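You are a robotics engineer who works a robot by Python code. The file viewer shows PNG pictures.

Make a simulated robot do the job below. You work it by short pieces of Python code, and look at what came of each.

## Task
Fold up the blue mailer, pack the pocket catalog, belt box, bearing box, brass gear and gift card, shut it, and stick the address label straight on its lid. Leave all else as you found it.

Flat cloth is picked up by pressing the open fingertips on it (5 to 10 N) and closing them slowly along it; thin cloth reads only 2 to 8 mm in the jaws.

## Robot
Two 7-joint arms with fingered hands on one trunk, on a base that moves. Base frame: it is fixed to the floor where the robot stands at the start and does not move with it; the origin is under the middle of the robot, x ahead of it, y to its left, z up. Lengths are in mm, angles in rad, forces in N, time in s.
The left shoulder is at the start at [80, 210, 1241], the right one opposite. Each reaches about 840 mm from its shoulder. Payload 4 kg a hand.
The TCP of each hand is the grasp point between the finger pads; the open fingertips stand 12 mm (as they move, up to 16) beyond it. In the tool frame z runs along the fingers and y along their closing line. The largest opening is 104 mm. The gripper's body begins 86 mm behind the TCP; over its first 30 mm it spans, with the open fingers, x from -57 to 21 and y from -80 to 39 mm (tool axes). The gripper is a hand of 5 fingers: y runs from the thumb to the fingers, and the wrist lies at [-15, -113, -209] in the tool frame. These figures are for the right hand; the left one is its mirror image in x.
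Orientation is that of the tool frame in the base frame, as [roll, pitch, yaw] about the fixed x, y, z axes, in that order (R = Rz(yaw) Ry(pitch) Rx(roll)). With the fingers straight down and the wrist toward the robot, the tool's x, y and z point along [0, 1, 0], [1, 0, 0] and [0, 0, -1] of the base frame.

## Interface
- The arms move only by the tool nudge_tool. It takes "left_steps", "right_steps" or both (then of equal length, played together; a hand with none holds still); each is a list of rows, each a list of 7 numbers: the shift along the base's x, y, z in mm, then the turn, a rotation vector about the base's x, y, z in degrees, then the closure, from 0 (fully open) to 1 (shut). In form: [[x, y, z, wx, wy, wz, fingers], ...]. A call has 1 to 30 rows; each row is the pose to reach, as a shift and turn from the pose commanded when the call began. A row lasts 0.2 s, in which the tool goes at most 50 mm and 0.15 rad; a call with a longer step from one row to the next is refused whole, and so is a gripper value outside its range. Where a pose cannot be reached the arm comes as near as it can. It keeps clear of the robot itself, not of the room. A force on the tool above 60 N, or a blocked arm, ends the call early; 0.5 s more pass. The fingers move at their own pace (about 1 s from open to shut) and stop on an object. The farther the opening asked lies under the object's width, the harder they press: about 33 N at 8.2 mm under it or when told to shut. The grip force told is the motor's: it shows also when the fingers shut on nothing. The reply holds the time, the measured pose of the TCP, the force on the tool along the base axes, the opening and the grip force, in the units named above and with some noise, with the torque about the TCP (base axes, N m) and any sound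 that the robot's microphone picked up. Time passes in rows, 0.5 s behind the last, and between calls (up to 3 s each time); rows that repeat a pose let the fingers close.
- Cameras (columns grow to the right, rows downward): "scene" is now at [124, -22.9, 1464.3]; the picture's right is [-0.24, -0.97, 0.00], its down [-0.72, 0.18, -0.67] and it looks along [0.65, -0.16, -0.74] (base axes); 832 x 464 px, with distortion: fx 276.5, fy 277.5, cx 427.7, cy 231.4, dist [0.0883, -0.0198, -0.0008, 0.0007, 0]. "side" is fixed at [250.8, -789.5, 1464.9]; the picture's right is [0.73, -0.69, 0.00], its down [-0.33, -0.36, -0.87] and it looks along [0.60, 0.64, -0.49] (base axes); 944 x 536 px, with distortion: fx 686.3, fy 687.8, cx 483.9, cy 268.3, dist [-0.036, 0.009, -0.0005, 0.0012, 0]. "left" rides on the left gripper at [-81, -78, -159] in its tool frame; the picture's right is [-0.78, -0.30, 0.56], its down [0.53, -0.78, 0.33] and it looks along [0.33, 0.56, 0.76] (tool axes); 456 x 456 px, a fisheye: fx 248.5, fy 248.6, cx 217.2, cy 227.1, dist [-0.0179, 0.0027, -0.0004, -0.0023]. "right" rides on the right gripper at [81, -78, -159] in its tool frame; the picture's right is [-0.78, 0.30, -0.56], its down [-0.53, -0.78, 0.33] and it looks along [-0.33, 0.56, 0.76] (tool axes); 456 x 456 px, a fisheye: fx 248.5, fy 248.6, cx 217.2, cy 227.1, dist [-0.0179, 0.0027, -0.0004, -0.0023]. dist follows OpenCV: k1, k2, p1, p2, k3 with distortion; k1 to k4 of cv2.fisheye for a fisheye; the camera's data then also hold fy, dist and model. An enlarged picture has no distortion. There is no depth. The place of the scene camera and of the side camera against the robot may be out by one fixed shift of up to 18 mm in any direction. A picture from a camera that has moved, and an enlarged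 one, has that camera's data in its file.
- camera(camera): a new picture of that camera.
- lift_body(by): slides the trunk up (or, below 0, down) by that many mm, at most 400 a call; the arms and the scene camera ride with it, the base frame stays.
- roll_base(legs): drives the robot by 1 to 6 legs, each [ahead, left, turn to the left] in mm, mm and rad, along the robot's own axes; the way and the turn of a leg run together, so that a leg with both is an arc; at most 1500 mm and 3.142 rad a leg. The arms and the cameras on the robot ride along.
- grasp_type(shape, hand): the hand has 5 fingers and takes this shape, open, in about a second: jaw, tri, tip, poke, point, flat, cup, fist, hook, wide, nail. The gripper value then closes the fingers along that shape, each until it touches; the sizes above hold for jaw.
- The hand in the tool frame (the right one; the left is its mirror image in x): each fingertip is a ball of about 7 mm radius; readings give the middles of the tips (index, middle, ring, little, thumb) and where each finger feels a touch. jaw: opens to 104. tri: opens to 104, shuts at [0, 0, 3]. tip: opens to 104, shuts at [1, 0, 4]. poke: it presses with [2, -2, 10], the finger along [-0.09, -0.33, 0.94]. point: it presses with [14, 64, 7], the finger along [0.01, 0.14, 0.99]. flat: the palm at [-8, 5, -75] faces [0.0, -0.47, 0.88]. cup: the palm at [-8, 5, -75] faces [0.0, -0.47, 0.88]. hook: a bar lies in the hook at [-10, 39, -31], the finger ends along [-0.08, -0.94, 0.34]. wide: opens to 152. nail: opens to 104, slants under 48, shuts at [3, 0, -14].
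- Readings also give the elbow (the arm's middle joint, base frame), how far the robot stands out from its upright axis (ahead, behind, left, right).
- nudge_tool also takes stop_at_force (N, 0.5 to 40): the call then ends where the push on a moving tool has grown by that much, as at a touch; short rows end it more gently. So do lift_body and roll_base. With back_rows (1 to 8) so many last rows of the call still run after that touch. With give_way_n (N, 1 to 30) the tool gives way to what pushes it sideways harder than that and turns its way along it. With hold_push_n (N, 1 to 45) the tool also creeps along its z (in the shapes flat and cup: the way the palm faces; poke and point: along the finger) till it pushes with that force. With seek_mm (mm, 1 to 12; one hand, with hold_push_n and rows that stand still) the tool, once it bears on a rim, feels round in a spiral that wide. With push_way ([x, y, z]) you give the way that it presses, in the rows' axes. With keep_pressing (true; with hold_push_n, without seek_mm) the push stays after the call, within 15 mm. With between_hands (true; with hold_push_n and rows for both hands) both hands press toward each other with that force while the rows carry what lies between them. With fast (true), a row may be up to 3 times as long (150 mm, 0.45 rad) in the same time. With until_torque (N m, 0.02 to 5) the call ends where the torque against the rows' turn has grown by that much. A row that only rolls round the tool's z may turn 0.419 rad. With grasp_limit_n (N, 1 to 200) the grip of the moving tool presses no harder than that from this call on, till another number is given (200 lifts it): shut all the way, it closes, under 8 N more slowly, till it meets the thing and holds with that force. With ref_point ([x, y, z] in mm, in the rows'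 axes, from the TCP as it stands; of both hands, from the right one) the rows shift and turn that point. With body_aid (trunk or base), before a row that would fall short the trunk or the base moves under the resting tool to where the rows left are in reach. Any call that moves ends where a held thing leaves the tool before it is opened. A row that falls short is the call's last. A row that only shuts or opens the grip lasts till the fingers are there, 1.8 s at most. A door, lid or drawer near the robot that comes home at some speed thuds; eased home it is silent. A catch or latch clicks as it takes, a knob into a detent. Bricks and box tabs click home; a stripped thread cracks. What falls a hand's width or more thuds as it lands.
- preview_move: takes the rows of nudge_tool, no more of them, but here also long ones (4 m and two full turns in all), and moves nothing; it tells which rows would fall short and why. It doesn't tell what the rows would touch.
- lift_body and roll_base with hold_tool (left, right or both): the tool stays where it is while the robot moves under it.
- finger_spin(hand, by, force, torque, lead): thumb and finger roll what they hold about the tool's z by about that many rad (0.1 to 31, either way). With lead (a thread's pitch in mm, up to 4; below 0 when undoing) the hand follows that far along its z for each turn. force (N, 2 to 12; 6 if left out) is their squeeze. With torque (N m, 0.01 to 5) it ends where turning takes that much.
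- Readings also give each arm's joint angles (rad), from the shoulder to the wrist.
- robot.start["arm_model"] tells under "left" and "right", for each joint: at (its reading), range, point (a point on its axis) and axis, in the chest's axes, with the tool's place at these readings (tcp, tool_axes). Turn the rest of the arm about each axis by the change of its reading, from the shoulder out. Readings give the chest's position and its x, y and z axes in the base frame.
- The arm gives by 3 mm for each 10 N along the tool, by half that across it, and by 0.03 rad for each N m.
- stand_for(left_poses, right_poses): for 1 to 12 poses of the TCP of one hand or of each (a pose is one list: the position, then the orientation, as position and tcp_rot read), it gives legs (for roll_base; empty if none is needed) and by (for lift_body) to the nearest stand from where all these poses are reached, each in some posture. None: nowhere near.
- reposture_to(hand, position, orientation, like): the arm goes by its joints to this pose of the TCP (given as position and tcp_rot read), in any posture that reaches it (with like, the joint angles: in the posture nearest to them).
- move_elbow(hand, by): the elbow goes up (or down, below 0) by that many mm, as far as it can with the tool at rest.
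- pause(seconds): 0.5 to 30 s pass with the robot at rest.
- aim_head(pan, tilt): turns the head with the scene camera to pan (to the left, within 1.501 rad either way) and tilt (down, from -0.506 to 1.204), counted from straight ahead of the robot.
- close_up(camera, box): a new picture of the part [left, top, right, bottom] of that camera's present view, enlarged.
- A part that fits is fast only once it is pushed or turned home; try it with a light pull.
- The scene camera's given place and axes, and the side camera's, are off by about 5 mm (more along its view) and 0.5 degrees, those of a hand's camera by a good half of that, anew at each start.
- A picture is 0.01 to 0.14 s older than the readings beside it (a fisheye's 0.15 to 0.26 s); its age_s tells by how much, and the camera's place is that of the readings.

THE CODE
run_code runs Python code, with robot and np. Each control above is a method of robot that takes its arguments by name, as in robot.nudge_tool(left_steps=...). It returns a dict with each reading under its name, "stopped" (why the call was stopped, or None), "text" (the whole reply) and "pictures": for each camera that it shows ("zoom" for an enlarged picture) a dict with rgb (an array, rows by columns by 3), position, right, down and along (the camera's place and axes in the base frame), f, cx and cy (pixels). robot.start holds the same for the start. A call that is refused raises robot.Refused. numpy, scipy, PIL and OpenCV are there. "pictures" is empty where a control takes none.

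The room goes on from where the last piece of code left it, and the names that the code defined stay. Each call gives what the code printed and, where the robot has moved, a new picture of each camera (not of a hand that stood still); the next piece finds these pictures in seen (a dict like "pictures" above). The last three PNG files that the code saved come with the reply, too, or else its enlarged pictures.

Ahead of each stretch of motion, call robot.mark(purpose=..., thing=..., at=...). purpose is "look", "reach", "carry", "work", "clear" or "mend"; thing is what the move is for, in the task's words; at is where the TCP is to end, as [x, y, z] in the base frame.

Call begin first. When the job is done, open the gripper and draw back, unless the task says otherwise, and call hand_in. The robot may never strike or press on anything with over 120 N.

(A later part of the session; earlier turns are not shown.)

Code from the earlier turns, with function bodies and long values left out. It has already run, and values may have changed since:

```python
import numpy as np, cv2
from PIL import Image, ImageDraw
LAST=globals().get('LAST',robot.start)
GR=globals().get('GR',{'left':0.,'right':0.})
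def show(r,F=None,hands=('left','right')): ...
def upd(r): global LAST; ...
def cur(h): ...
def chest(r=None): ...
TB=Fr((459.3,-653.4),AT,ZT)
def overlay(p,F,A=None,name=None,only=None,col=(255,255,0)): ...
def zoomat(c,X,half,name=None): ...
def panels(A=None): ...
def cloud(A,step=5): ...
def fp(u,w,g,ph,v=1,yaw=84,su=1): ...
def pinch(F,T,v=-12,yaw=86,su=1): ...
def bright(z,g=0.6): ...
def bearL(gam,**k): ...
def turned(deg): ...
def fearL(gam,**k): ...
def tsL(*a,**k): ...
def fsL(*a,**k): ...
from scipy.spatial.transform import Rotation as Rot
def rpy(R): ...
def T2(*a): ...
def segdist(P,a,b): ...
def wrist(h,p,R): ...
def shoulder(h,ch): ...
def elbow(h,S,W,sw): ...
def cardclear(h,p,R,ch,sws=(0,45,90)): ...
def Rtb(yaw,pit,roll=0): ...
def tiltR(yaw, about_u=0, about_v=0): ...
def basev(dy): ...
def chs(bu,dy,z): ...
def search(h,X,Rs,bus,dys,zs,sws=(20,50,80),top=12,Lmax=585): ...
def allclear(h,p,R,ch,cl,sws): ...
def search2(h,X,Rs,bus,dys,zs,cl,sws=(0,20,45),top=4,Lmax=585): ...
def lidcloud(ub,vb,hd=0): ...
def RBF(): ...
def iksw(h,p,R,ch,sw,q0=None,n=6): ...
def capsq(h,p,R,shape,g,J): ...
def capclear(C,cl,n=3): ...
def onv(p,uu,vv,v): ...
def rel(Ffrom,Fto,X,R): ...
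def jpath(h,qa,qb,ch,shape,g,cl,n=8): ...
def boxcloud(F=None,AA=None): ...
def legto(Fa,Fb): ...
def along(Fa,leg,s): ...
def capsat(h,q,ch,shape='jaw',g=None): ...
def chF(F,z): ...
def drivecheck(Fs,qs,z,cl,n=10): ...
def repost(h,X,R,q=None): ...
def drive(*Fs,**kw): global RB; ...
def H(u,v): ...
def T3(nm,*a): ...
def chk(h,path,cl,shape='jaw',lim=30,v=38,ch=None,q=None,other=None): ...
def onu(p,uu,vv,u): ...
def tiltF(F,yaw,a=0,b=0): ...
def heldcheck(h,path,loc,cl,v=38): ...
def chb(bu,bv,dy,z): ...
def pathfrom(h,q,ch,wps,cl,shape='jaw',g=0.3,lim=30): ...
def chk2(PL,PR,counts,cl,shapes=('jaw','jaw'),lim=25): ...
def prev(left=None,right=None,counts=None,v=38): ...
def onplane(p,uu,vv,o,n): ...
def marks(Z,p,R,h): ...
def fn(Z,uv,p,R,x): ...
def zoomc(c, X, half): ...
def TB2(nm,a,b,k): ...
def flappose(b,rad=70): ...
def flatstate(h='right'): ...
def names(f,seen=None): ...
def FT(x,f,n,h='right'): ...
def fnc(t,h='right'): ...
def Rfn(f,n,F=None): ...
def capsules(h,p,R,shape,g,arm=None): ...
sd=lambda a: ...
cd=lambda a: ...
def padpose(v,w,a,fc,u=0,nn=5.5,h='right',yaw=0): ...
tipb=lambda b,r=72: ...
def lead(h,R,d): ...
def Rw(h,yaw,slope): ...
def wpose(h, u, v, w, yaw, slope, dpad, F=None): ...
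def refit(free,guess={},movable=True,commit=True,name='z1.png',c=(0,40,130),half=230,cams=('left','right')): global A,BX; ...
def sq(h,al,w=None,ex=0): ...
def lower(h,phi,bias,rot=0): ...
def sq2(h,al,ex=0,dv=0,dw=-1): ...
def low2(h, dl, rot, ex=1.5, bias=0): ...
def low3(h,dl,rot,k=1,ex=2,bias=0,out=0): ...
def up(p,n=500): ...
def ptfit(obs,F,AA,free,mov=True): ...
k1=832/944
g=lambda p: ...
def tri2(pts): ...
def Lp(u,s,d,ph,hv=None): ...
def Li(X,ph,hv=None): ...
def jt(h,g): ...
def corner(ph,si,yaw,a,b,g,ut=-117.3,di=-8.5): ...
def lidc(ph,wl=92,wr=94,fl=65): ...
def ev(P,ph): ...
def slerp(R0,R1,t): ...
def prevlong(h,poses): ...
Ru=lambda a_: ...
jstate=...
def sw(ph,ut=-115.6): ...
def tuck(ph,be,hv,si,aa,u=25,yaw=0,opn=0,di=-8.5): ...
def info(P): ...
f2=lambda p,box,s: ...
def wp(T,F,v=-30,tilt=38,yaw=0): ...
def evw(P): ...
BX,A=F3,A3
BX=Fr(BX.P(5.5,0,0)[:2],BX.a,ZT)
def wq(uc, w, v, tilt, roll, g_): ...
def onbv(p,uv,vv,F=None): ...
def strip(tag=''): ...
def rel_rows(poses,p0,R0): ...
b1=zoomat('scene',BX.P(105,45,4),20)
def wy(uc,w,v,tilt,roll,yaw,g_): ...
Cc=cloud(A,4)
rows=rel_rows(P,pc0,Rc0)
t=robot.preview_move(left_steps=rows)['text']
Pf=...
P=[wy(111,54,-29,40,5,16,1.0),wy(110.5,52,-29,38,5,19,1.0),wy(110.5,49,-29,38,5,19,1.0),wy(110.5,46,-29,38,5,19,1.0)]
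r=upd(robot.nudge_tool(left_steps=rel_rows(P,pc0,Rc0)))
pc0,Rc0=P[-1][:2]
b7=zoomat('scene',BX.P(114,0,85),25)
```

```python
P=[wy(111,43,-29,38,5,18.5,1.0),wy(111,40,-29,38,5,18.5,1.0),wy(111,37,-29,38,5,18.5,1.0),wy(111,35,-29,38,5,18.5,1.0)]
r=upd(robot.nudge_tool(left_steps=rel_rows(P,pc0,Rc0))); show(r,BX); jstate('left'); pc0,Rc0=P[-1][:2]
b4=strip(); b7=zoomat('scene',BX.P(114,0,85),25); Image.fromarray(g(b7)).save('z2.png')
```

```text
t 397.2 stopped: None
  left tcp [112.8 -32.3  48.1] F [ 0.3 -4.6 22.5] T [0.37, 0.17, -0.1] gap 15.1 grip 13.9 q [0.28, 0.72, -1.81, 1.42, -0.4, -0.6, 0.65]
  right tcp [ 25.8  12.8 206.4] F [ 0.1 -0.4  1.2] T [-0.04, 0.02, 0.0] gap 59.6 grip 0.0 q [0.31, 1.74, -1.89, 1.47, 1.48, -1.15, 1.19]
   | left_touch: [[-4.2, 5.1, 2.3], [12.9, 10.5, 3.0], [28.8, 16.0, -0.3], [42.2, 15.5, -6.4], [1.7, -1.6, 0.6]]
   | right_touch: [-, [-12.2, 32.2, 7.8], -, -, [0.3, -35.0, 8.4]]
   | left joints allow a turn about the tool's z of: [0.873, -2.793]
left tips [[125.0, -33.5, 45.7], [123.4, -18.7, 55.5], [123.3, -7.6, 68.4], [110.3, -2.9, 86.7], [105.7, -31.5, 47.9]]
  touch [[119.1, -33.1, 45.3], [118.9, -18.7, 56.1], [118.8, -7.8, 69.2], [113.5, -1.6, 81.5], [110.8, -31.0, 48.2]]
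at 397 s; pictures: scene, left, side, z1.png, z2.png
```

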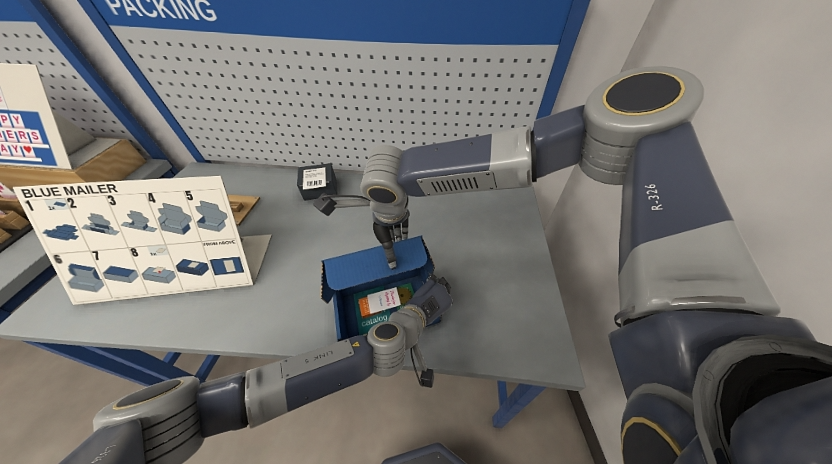

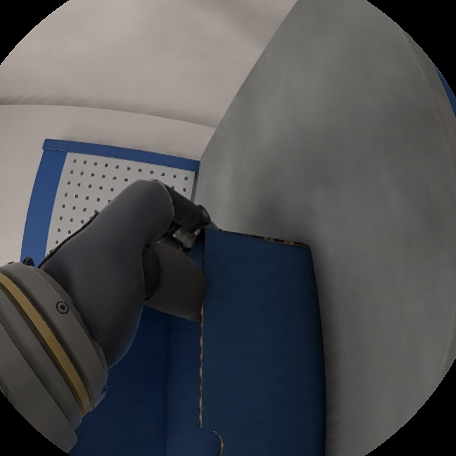

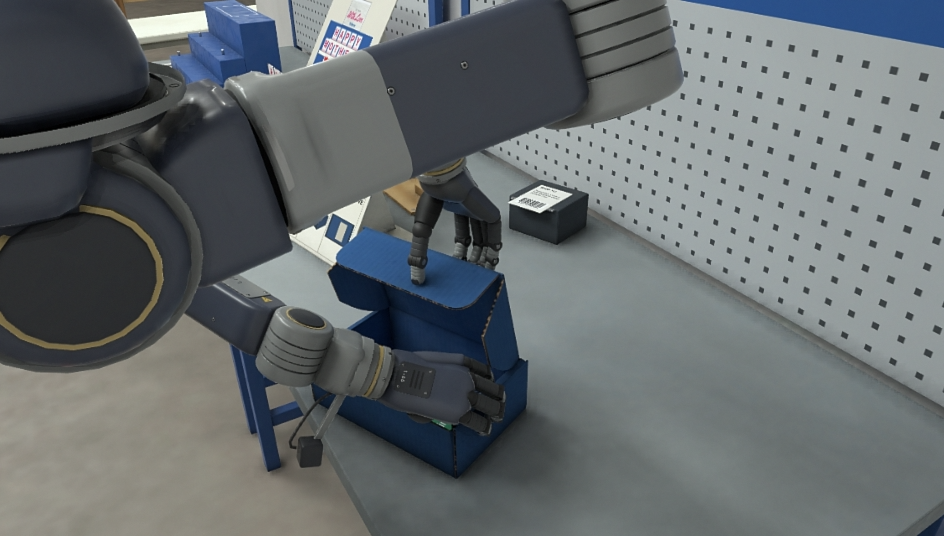

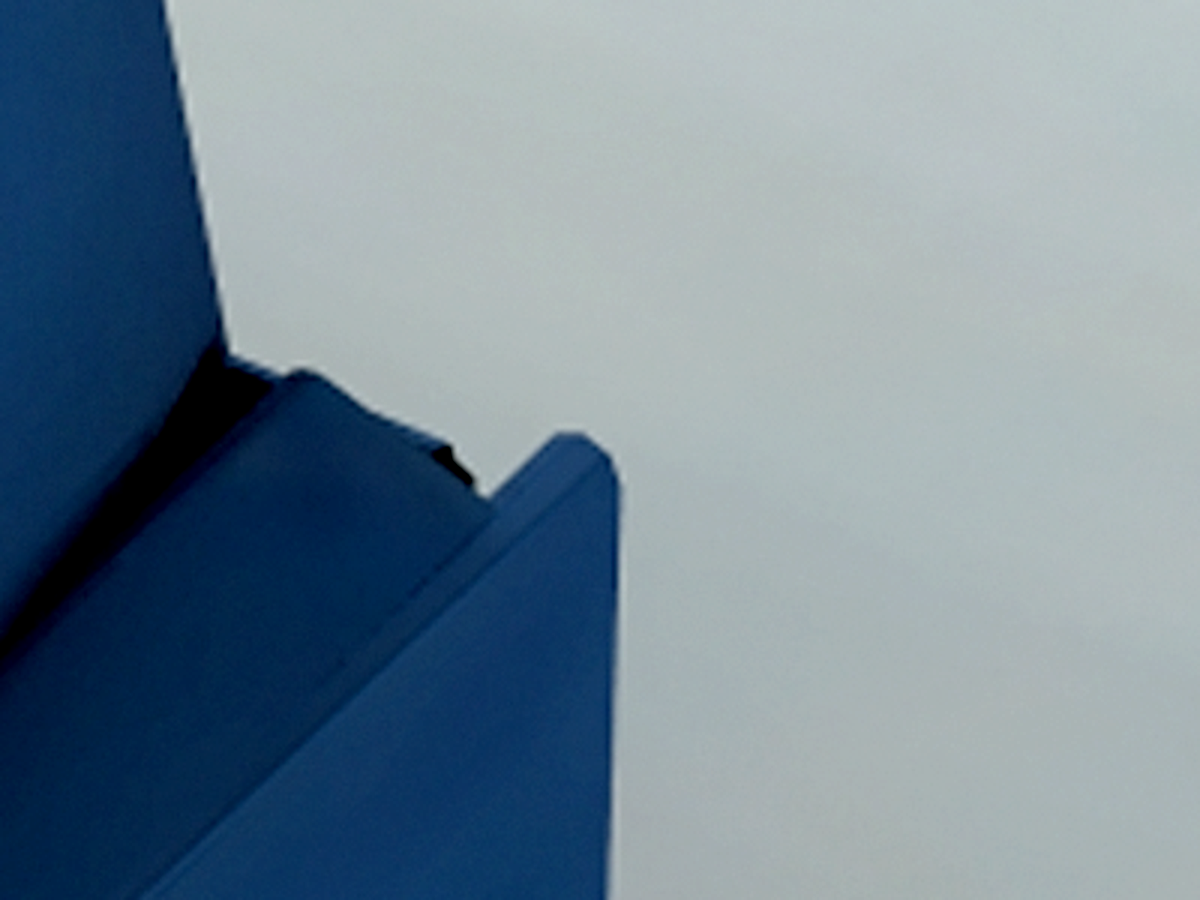

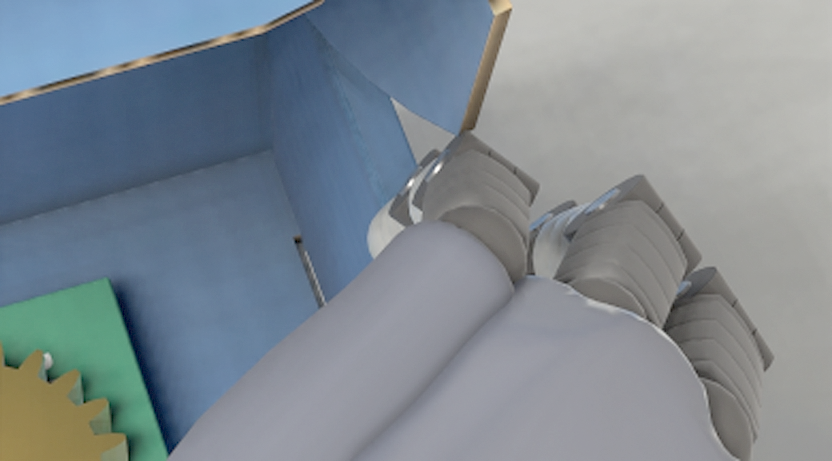

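```python
P=[wy(111,32,-28,38,5,18.5,1.0),wy(111,29,-27,38,5,18.5,1.0),wy(111,26,-26,38,5,18.5,1.0),wy(111,24,-26,38,5,18.5,1.0)]
r=upd(robot.nudge_tool(left_steps=rel_rows(P,pc0,Rc0))); show(r,BX); jstate('left'); pc0,Rc0=P[-1][:2]
b4=strip(); b7=zoomat('scene',BX.P(110,45,4),8); Image.fromarray(g(b7)).save('z2.png')
```

```text
t 398.4 stopped: None
  left tcp [112.1 -33.2  45.8] F [-2.4 -6.7 46. ] T [-0.1, 0.56, -0.12] gap 15.2 grip 14.2 q [0.27, 0.72, -1.8, 1.4, -0.39, -0.59, 0.65]
  right tcp [ 25.   12.4 209.9] F [0.2 1.1 2.4] T [0.01, -0.01, 0.04] gap 61.3 grip 0.0 q [0.31, 1.74, -1.89, 1.47, 1.48, -1.14, 1.19]
   | left_touch: [[-3.9, 5.8, 1.6], [12.7, 10.0, 3.9], [28.9, 15.2, 0.3], [45.8, 18.0, -5.1], [-11.7, -28.5, -61.3]]
   | right_touch: [-, [-10.4, 33.1, 6.9], -, -, [0.5, -34.1, 9.2]]
   | left joints allow a turn about the tool's z of: [0.873, -2.793]
left tips [[124.3, -34.4, 43.3], [122.9, -19.6, 53.0], [122.2, -7.2, 66.3], [110.3, -0.4, 87.1], [103.6, -30.7, 46.6]]
  touch [[119.0, -34.1, 43.9], [118.0, -19.3, 52.7], [117.6, -8.3, 66.2], [114.6, 1.7, 80.8], [83.0, -85.7, 79.1]]
at 398 s; pictures: scene, side, z1.png, z2.png
```

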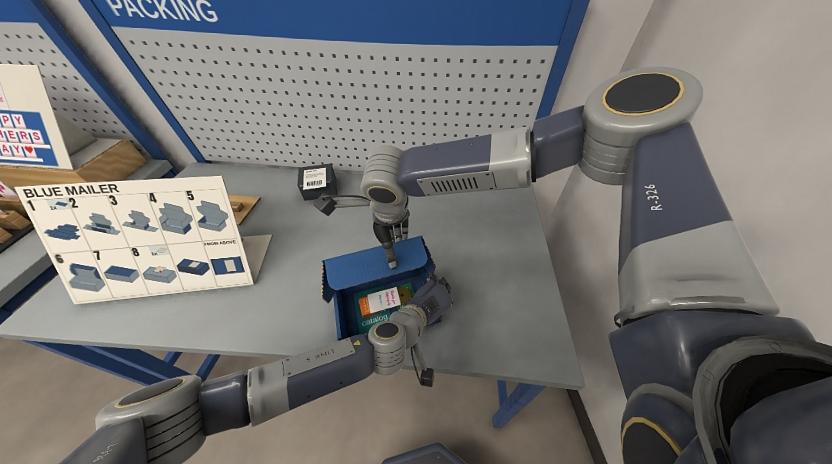

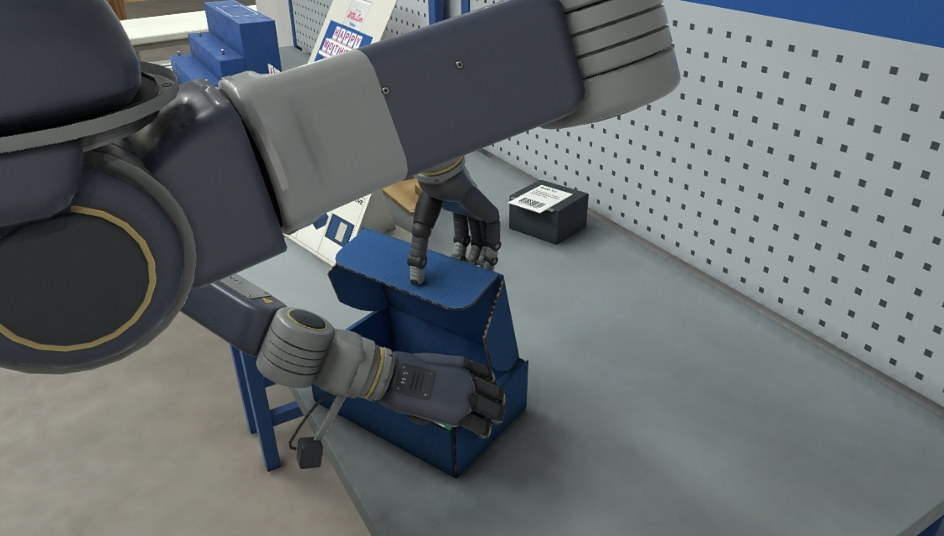

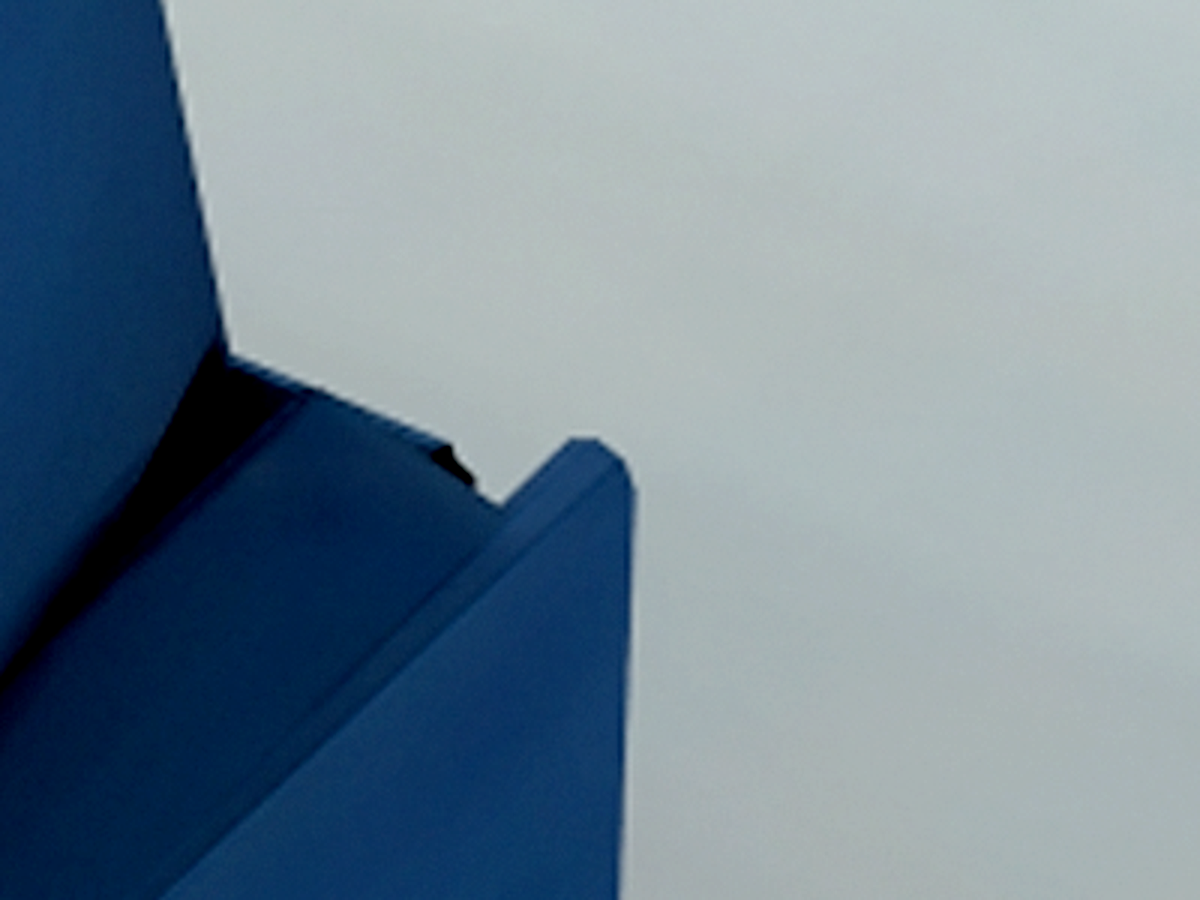

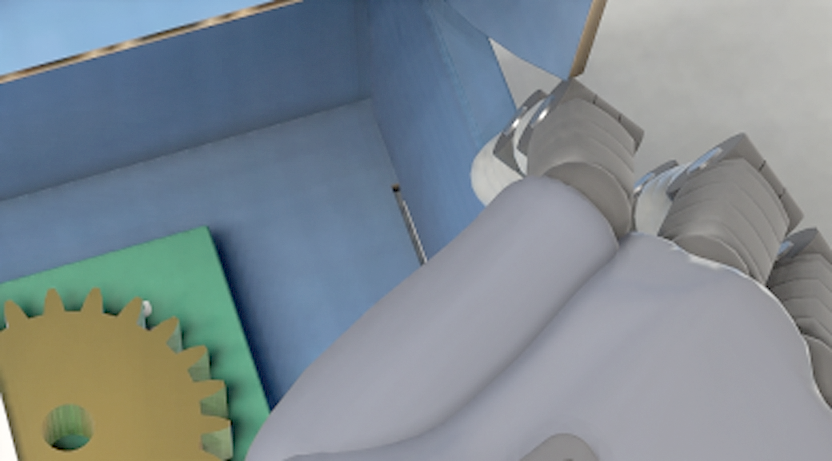

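```python
P=[wy(111,25,-27,36,5,18.5,1.0),wy(111,26,-28,34,5,18.5,1.0),wy(111,26,-29,32.5,5,18.5,1.0),wy(111,26,-29,32.5,5,18.5,1.0)]
r=upd(robot.nudge_tool(left_steps=rel_rows(P,pc0,Rc0))); show(r,BX); jstate('left'); pc0,Rc0=P[-1][:2]
b4=strip(); b7=zoomat('scene',BX.P(110,45,4),8); Image.fromarray(g(b7)).save('z2.png')
```

```text
t 399.7 stopped: None
  left tcp [113.2 -32.2  44.3] F [-0.4 -6.6 30.3] T [0.95, 0.1, -0.1] gap 15.1 grip 13.9 q [0.27, 0.77, -1.81, 1.4, -0.26, -0.57, 0.64]
  right tcp [ 25.6  13.3 208.3] F [0.  0.6 1.9] T [-0.06, 0.03, 0.01] gap 61.1 grip 0.0 q [0.31, 1.74, -1.89, 1.47, 1.48, -1.15, 1.19]
   | left_touch: [[-4.0, 4.5, 1.8], [11.6, 9.8, 3.4], [29.1, 15.0, 0.2], [49.0, 19.3, -8.2], [4.3, -1.8, 1.1]]
   | right_touch: [-, [-11.5, 32.1, 7.1], -, -, [1.2, -35.4, 9.4]]
   | left joints allow a turn about the tool's z of: [0.698, -2.793]
   | heard: click, click
left tips [[125.4, -33.6, 42.0], [124.1, -18.6, 51.1], [123.8, -5.9, 64.1], [114.9, 4.6, 85.5], [104.5, -29.1, 45.5]]
  touch [[118.9, -33.4, 41.9], [119.2, -19.0, 50.1], [118.3, -5.9, 63.1], [115.4, 6.1, 81.3], [110.3, -28.5, 45.2]]
at 400 s; pictures: scene, left, side, z1.png, z2.png
```

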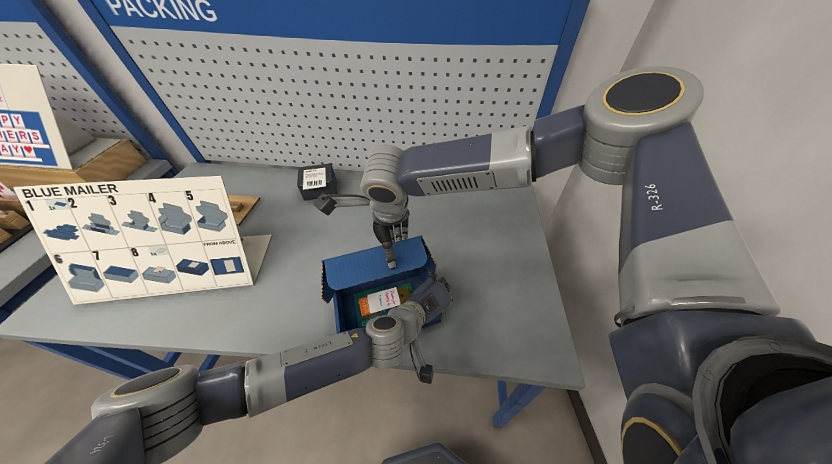

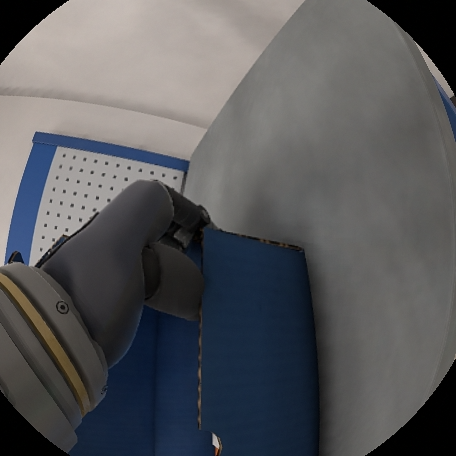

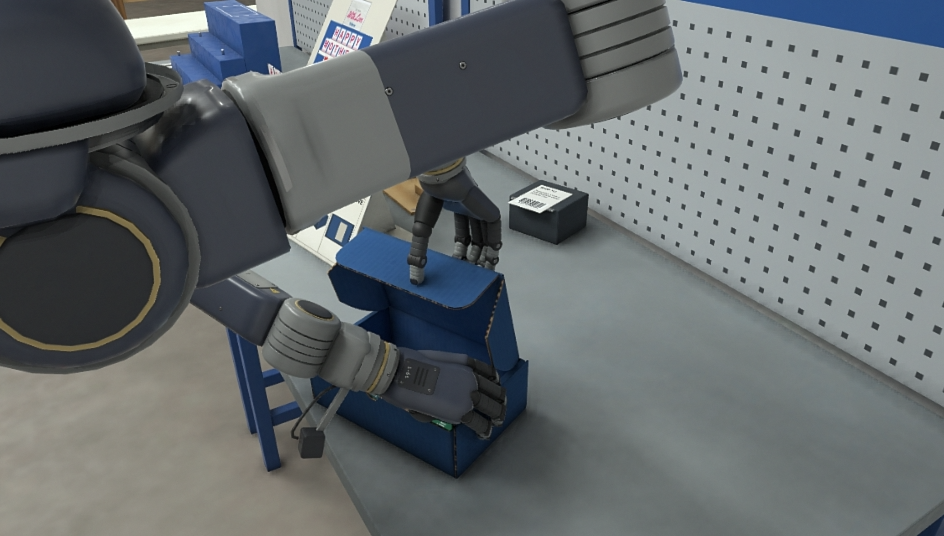

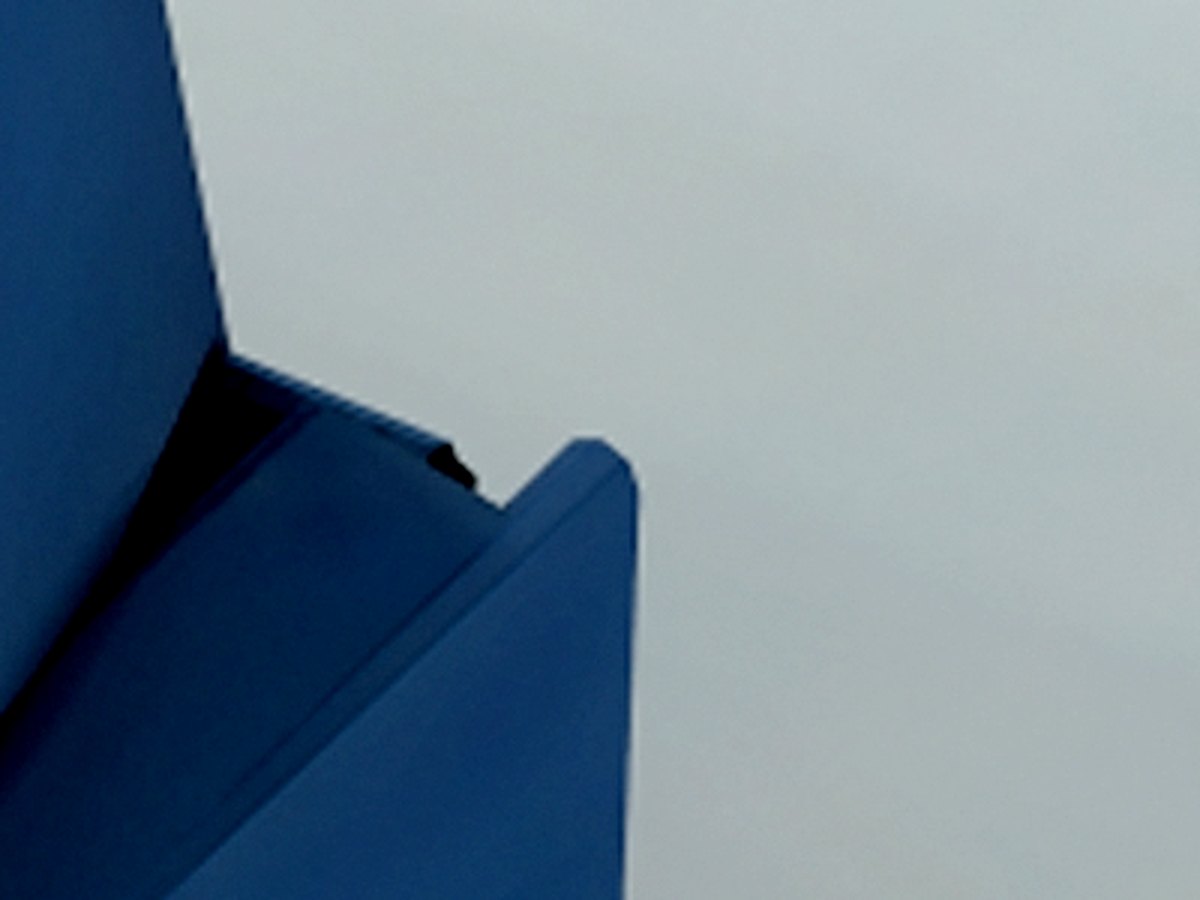

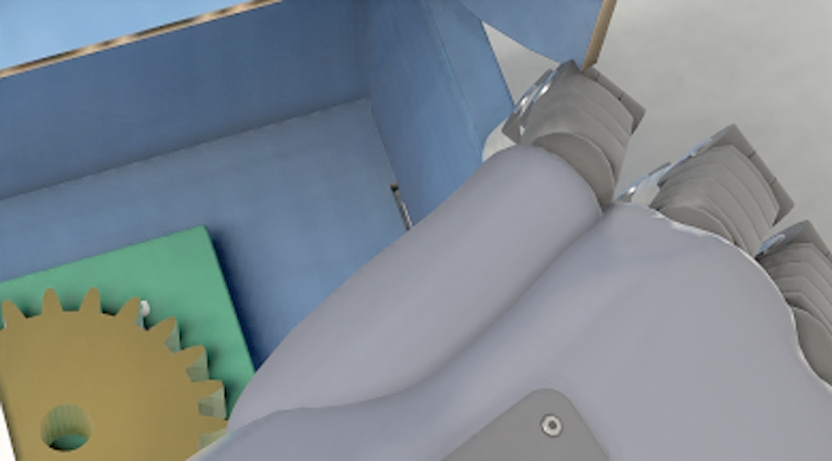

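```python
P=[wy(111.5,29,-29,32.5,5,18.5,0.9),wy(111.5,33,-30,32.5,5,18.5,0.85),wy(112,39,-31,32.5,5,17,0.8),wy(113,46,-32,32.5,5,12,0.76),wy(113,50,-34,32.5,5,7,0.74),wy(113,50,-34,32.5,5,7,0.74)]
robot.mark(purpose='clear',thing='right side wall of the blue mailer',at=[float(x) for x in P[-1][0]])
r=upd(robot.nudge_tool(left_steps=rel_rows(P,pc0,Rc0))); GR['left']=0.74; show(r,BX); jstate('left'); pc0,Rc0=P[-1][:2]
b4=strip(); b7=zoomat('scene',BX.P(110,45,4),8); Image.fromarray(g(b7)).save('z2.png')
```

```text
t 401.4 stopped: None
  left tcp [111.2 -34.7  51.1] F [ 0.6 -0.9  0.7] T [-0.04, 0.02, -0.06] gap 27.6 grip 0.1 q [0.22, 1.0, -1.93, 1.44, 0.05, -0.52, 0.51]
  right tcp [ 25.   14.6 208.2] F [-1.3  1.4  1.5] T [-0.07, 0.01, -0.06] gap 60.7 grip 0.1 q [0.31, 1.75, -1.89, 1.48, 1.48, -1.15, 1.2]
   | right_touch: [-, [-10.9, 31.5, 6.8], -, -, [-0.6, -35.3, 8.4]]
   | left joints allow a turn about the tool's z of: [0.524, -3.142]
left tips [[132.9, -37.1, 47.4], [130.9, -22.0, 55.8], [128.6, -9.7, 68.4], [128.5, -4.1, 86.9], [90.8, -33.5, 45.0]]
at 401 s; pictures: scene, left, side, z1.png, z2.png
```

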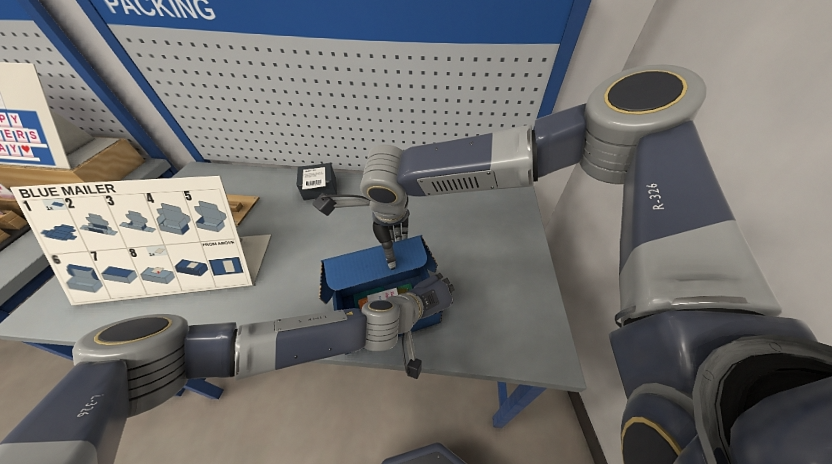

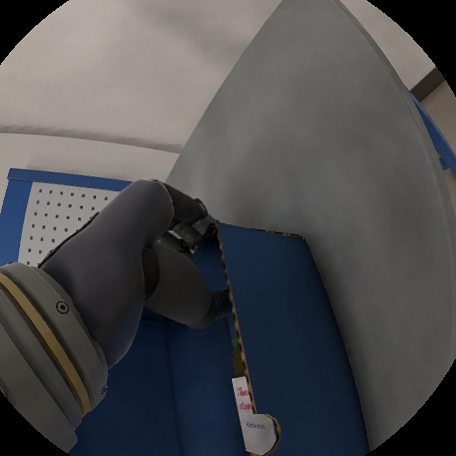

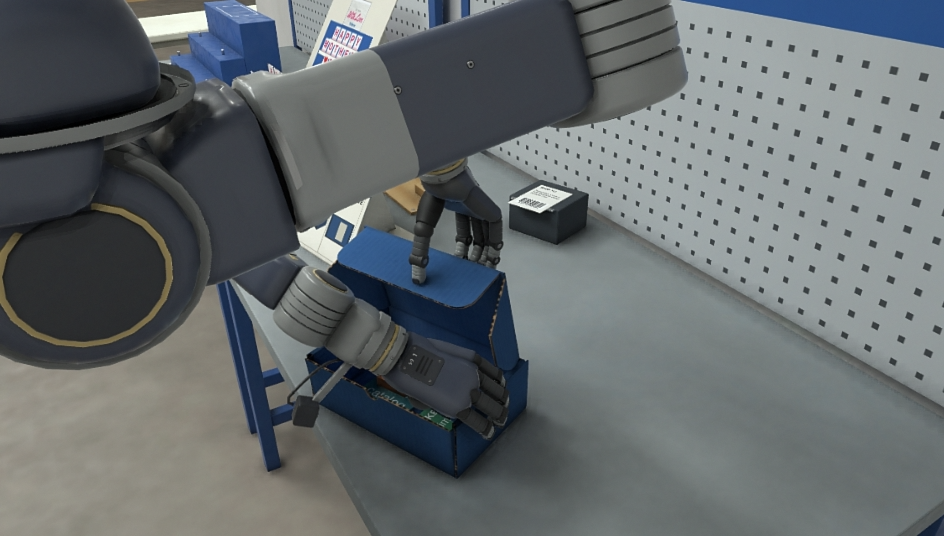

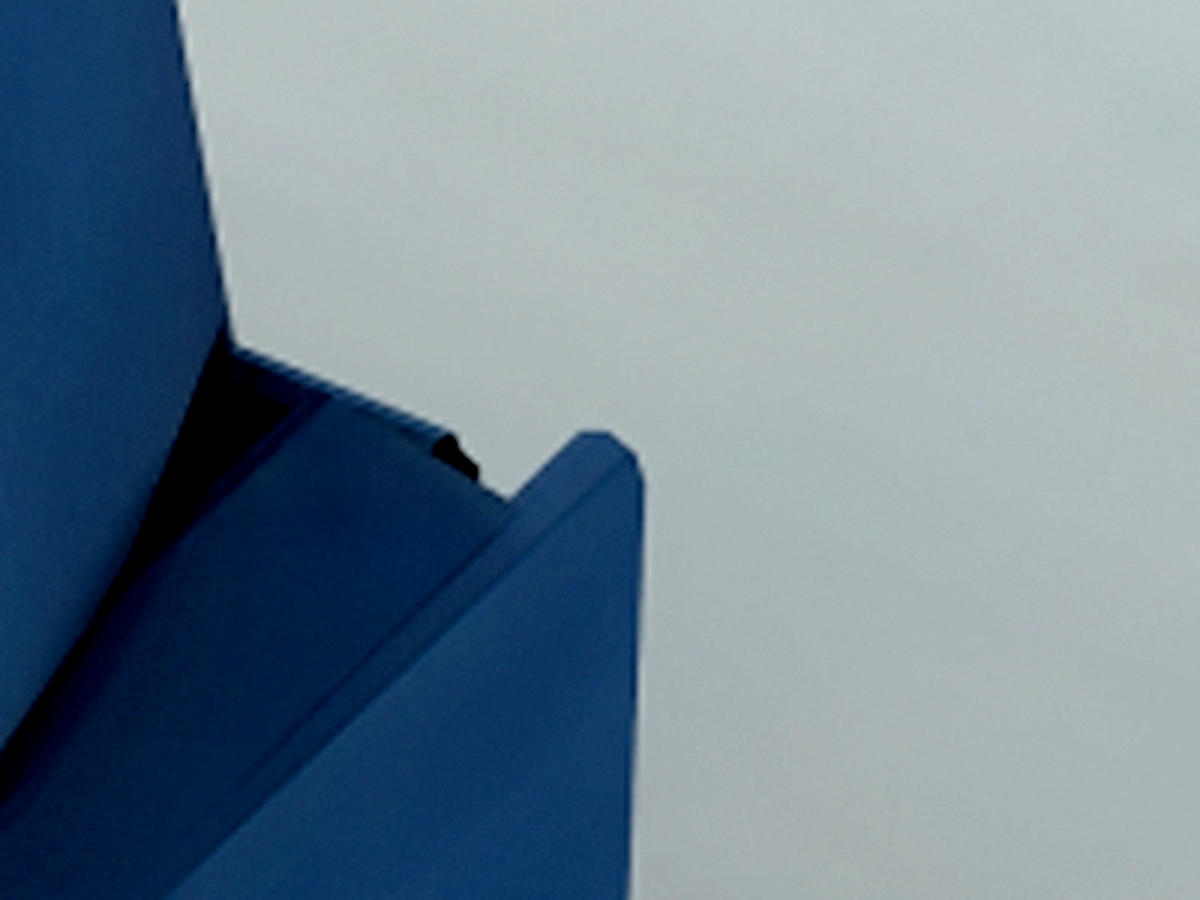

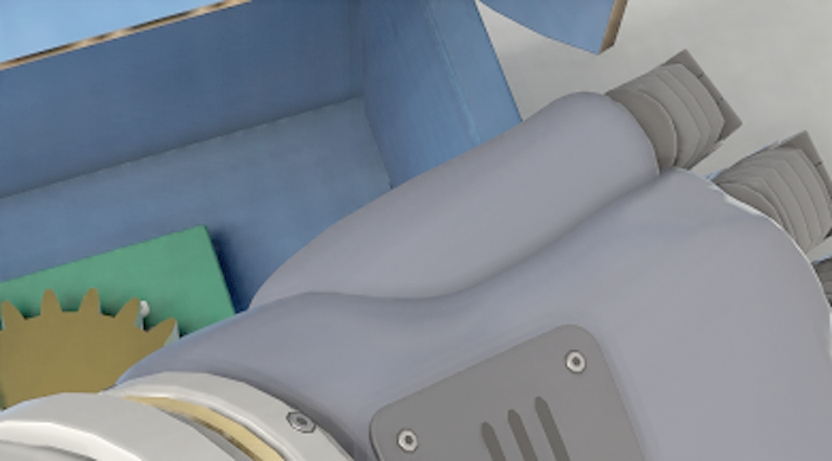

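```python
pc=zoomat('scene',BX.P(0,0,110),175); ps=zoomat('side',BX.P(0,0,110),175)
c=zoomat('side',BX.P(114,40,95),45); d=zoomat('scene',BX.P(-118,30,100),50); e_=zoomat('scene',BX.P(118,30,100),50)
Image.fromarray(np.vstack([cv2.resize(pc['rgb'].astype(np.uint8),(944,523)),ps['rgb'].astype(np.uint8)])).save('z3.png'); Image.fromarray(g(c)).save('z1.png'); Image.fromarray(np.vstack([g(d),g(e_)])).save('z2.png')
```

```text
at 401 s; pictures: z3.png, z1.png, z2.png
```

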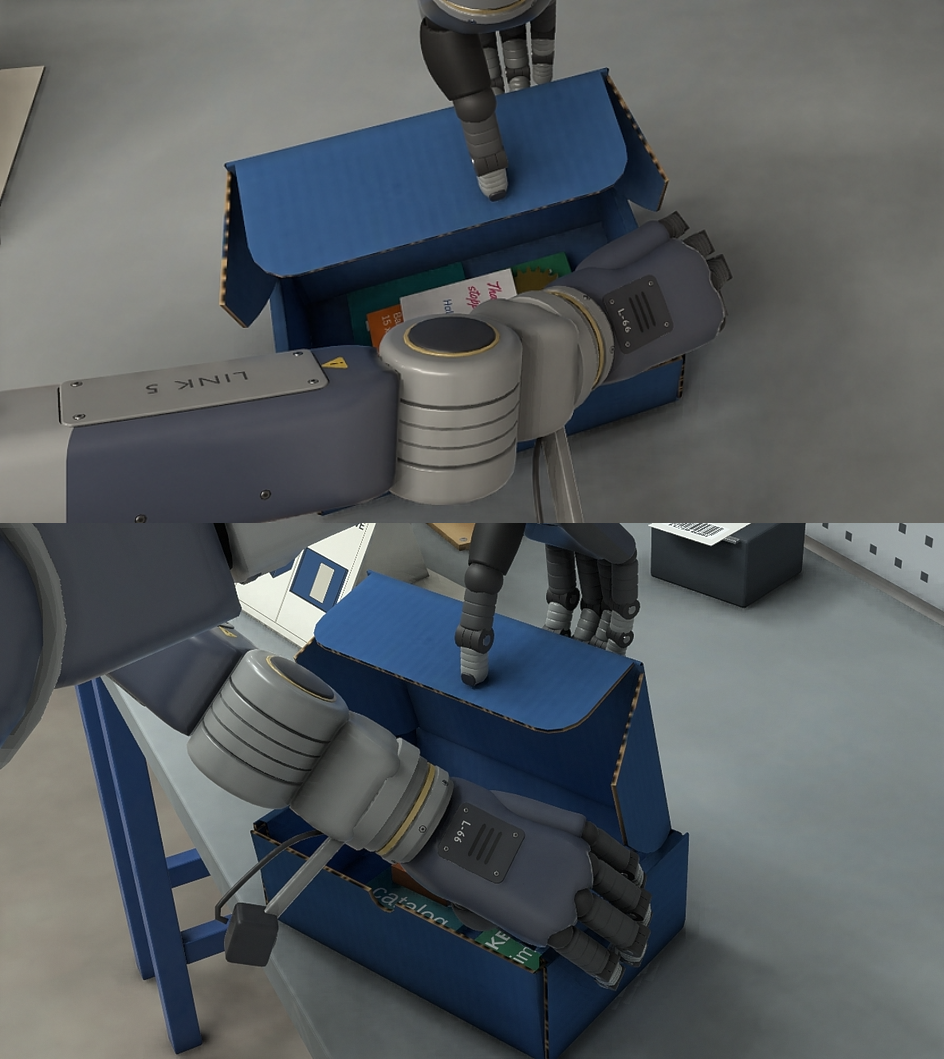

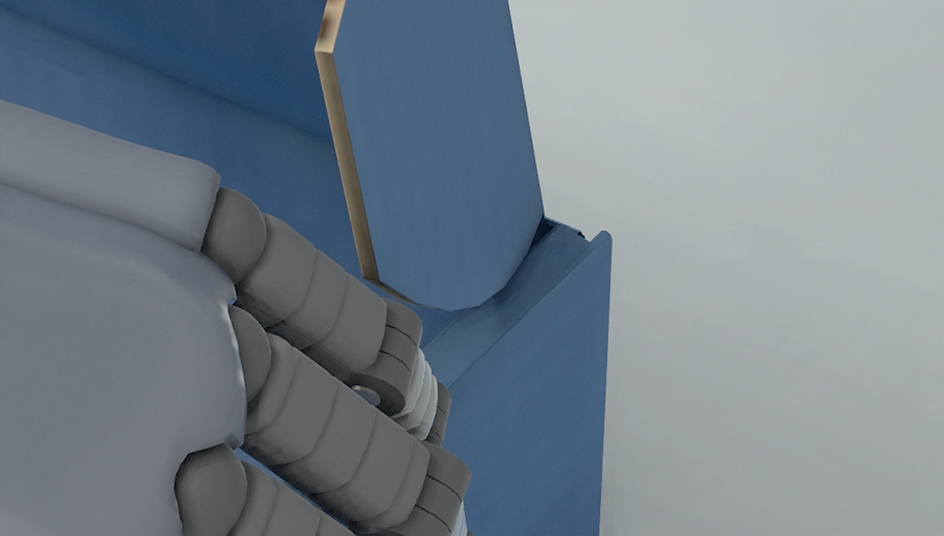

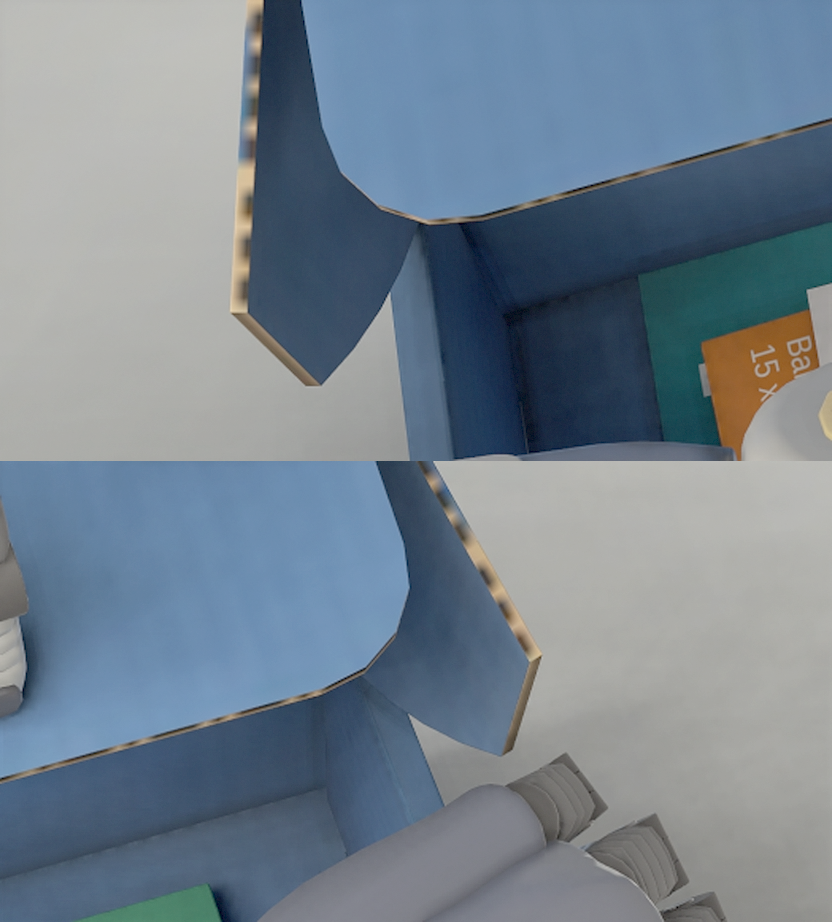

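```python
obs=[(pc,'lid',3,(227*k1,166*k1)),(pc,'lid',2,(607*k1,71*k1)),(pc,'wingL',6,(222*k1,305*k1)),(pc,'wingL',5,(246*k1,326*k1)),(pc,'wingR',6,(667*k1,180*k1)),(pc,'wingR',5,(657*k1,210*k1)),(pc,(121,-78.5,0),0,(682*k1,397*k1)),
 (ps,'lid',3,(370,50)),(ps,'lid',2,(642,138)),(ps,'wingR',6,(615,262)),(ps,'wingR',5,(628,327)),(ps,(122,78,0),0,(685,406)),(ps,(121,-78.5,0),0,(545,534))]
F3,A3=ptfit(obs,BX,A,('back','lid','wingR','wingL')); BX,A=F3,A3
p,R=cur('right'); th=BX.inv(p+R@np.array(LAST['right_touch'][4])); cr=panels(A)['lid'][2]; ang=np.degrees(np.arctan2(th[2]-1.2-cr[2],cr[1]-th[1])); A['flap']=180-A['back']-A['lid']-ang
print('thumb',th.round(1),'crease',cr.round(1),'flap',A['flap'],'hinge',panels(A)['lid'][0].round(1)); jstate('right'); jstate('left')
print(TB.inv(BX.o),np.degrees(BX.a-TB.a),TB.inv(BX.P(-122,-78,0)),BX.inv(chest()[0]))
Image.fromarray(np.vstack([cv2.resize(overlay(pc,BX,A),(944,523)),overlay(ps,BX,A)])).save('z3.png')
```

```text
shift [-2.9 -3.4  2. ] {'back': 89.9, 'lid': 15.8, 'wingR': 73.9, 'wingL': 72.9} res [[1.0, -0.5], [-0.2, -0.7], [0.3, -0.3], [-0.3, 0.3], [0.2, 0.4], [0.3, -0.3], [-2.9, 0.9], [-0.9, -1.0], [0.0, 2.1], [-0.3, 0.8], [0.0, -2.0], [0.0, -1.8], [1.2, 6.3]]
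thumb [ 26.7 -19.1 211.8] crease [110.   36.6 222.9] flap 86.72075470419904 hinge [-110.    77.1   79.5]
right tips [[24.1, 51.2, 192.1], [41.6, 50.1, 193.1], [57.9, 50.7, 195.5], [73.8, 56.4, 206.7], [26.2, -20.3, 217.7]]
  touch [None, [41.2, 43.8, 191.5], None, None, [26.7, -19.1, 211.8]]
left tips [[134.5, -38.5, 47.4], [133.1, -23.4, 55.8], [131.2, -10.9, 68.4], [131.3, -5.3, 86.9], [92.6, -33.4, 45.0]]
[-473.4  128.2    0. ] 23.41805450980941 [-554.4    8.1    0. ] [ -53.2 -479.   476.9]
at 401 s; pictures: z3.png
```

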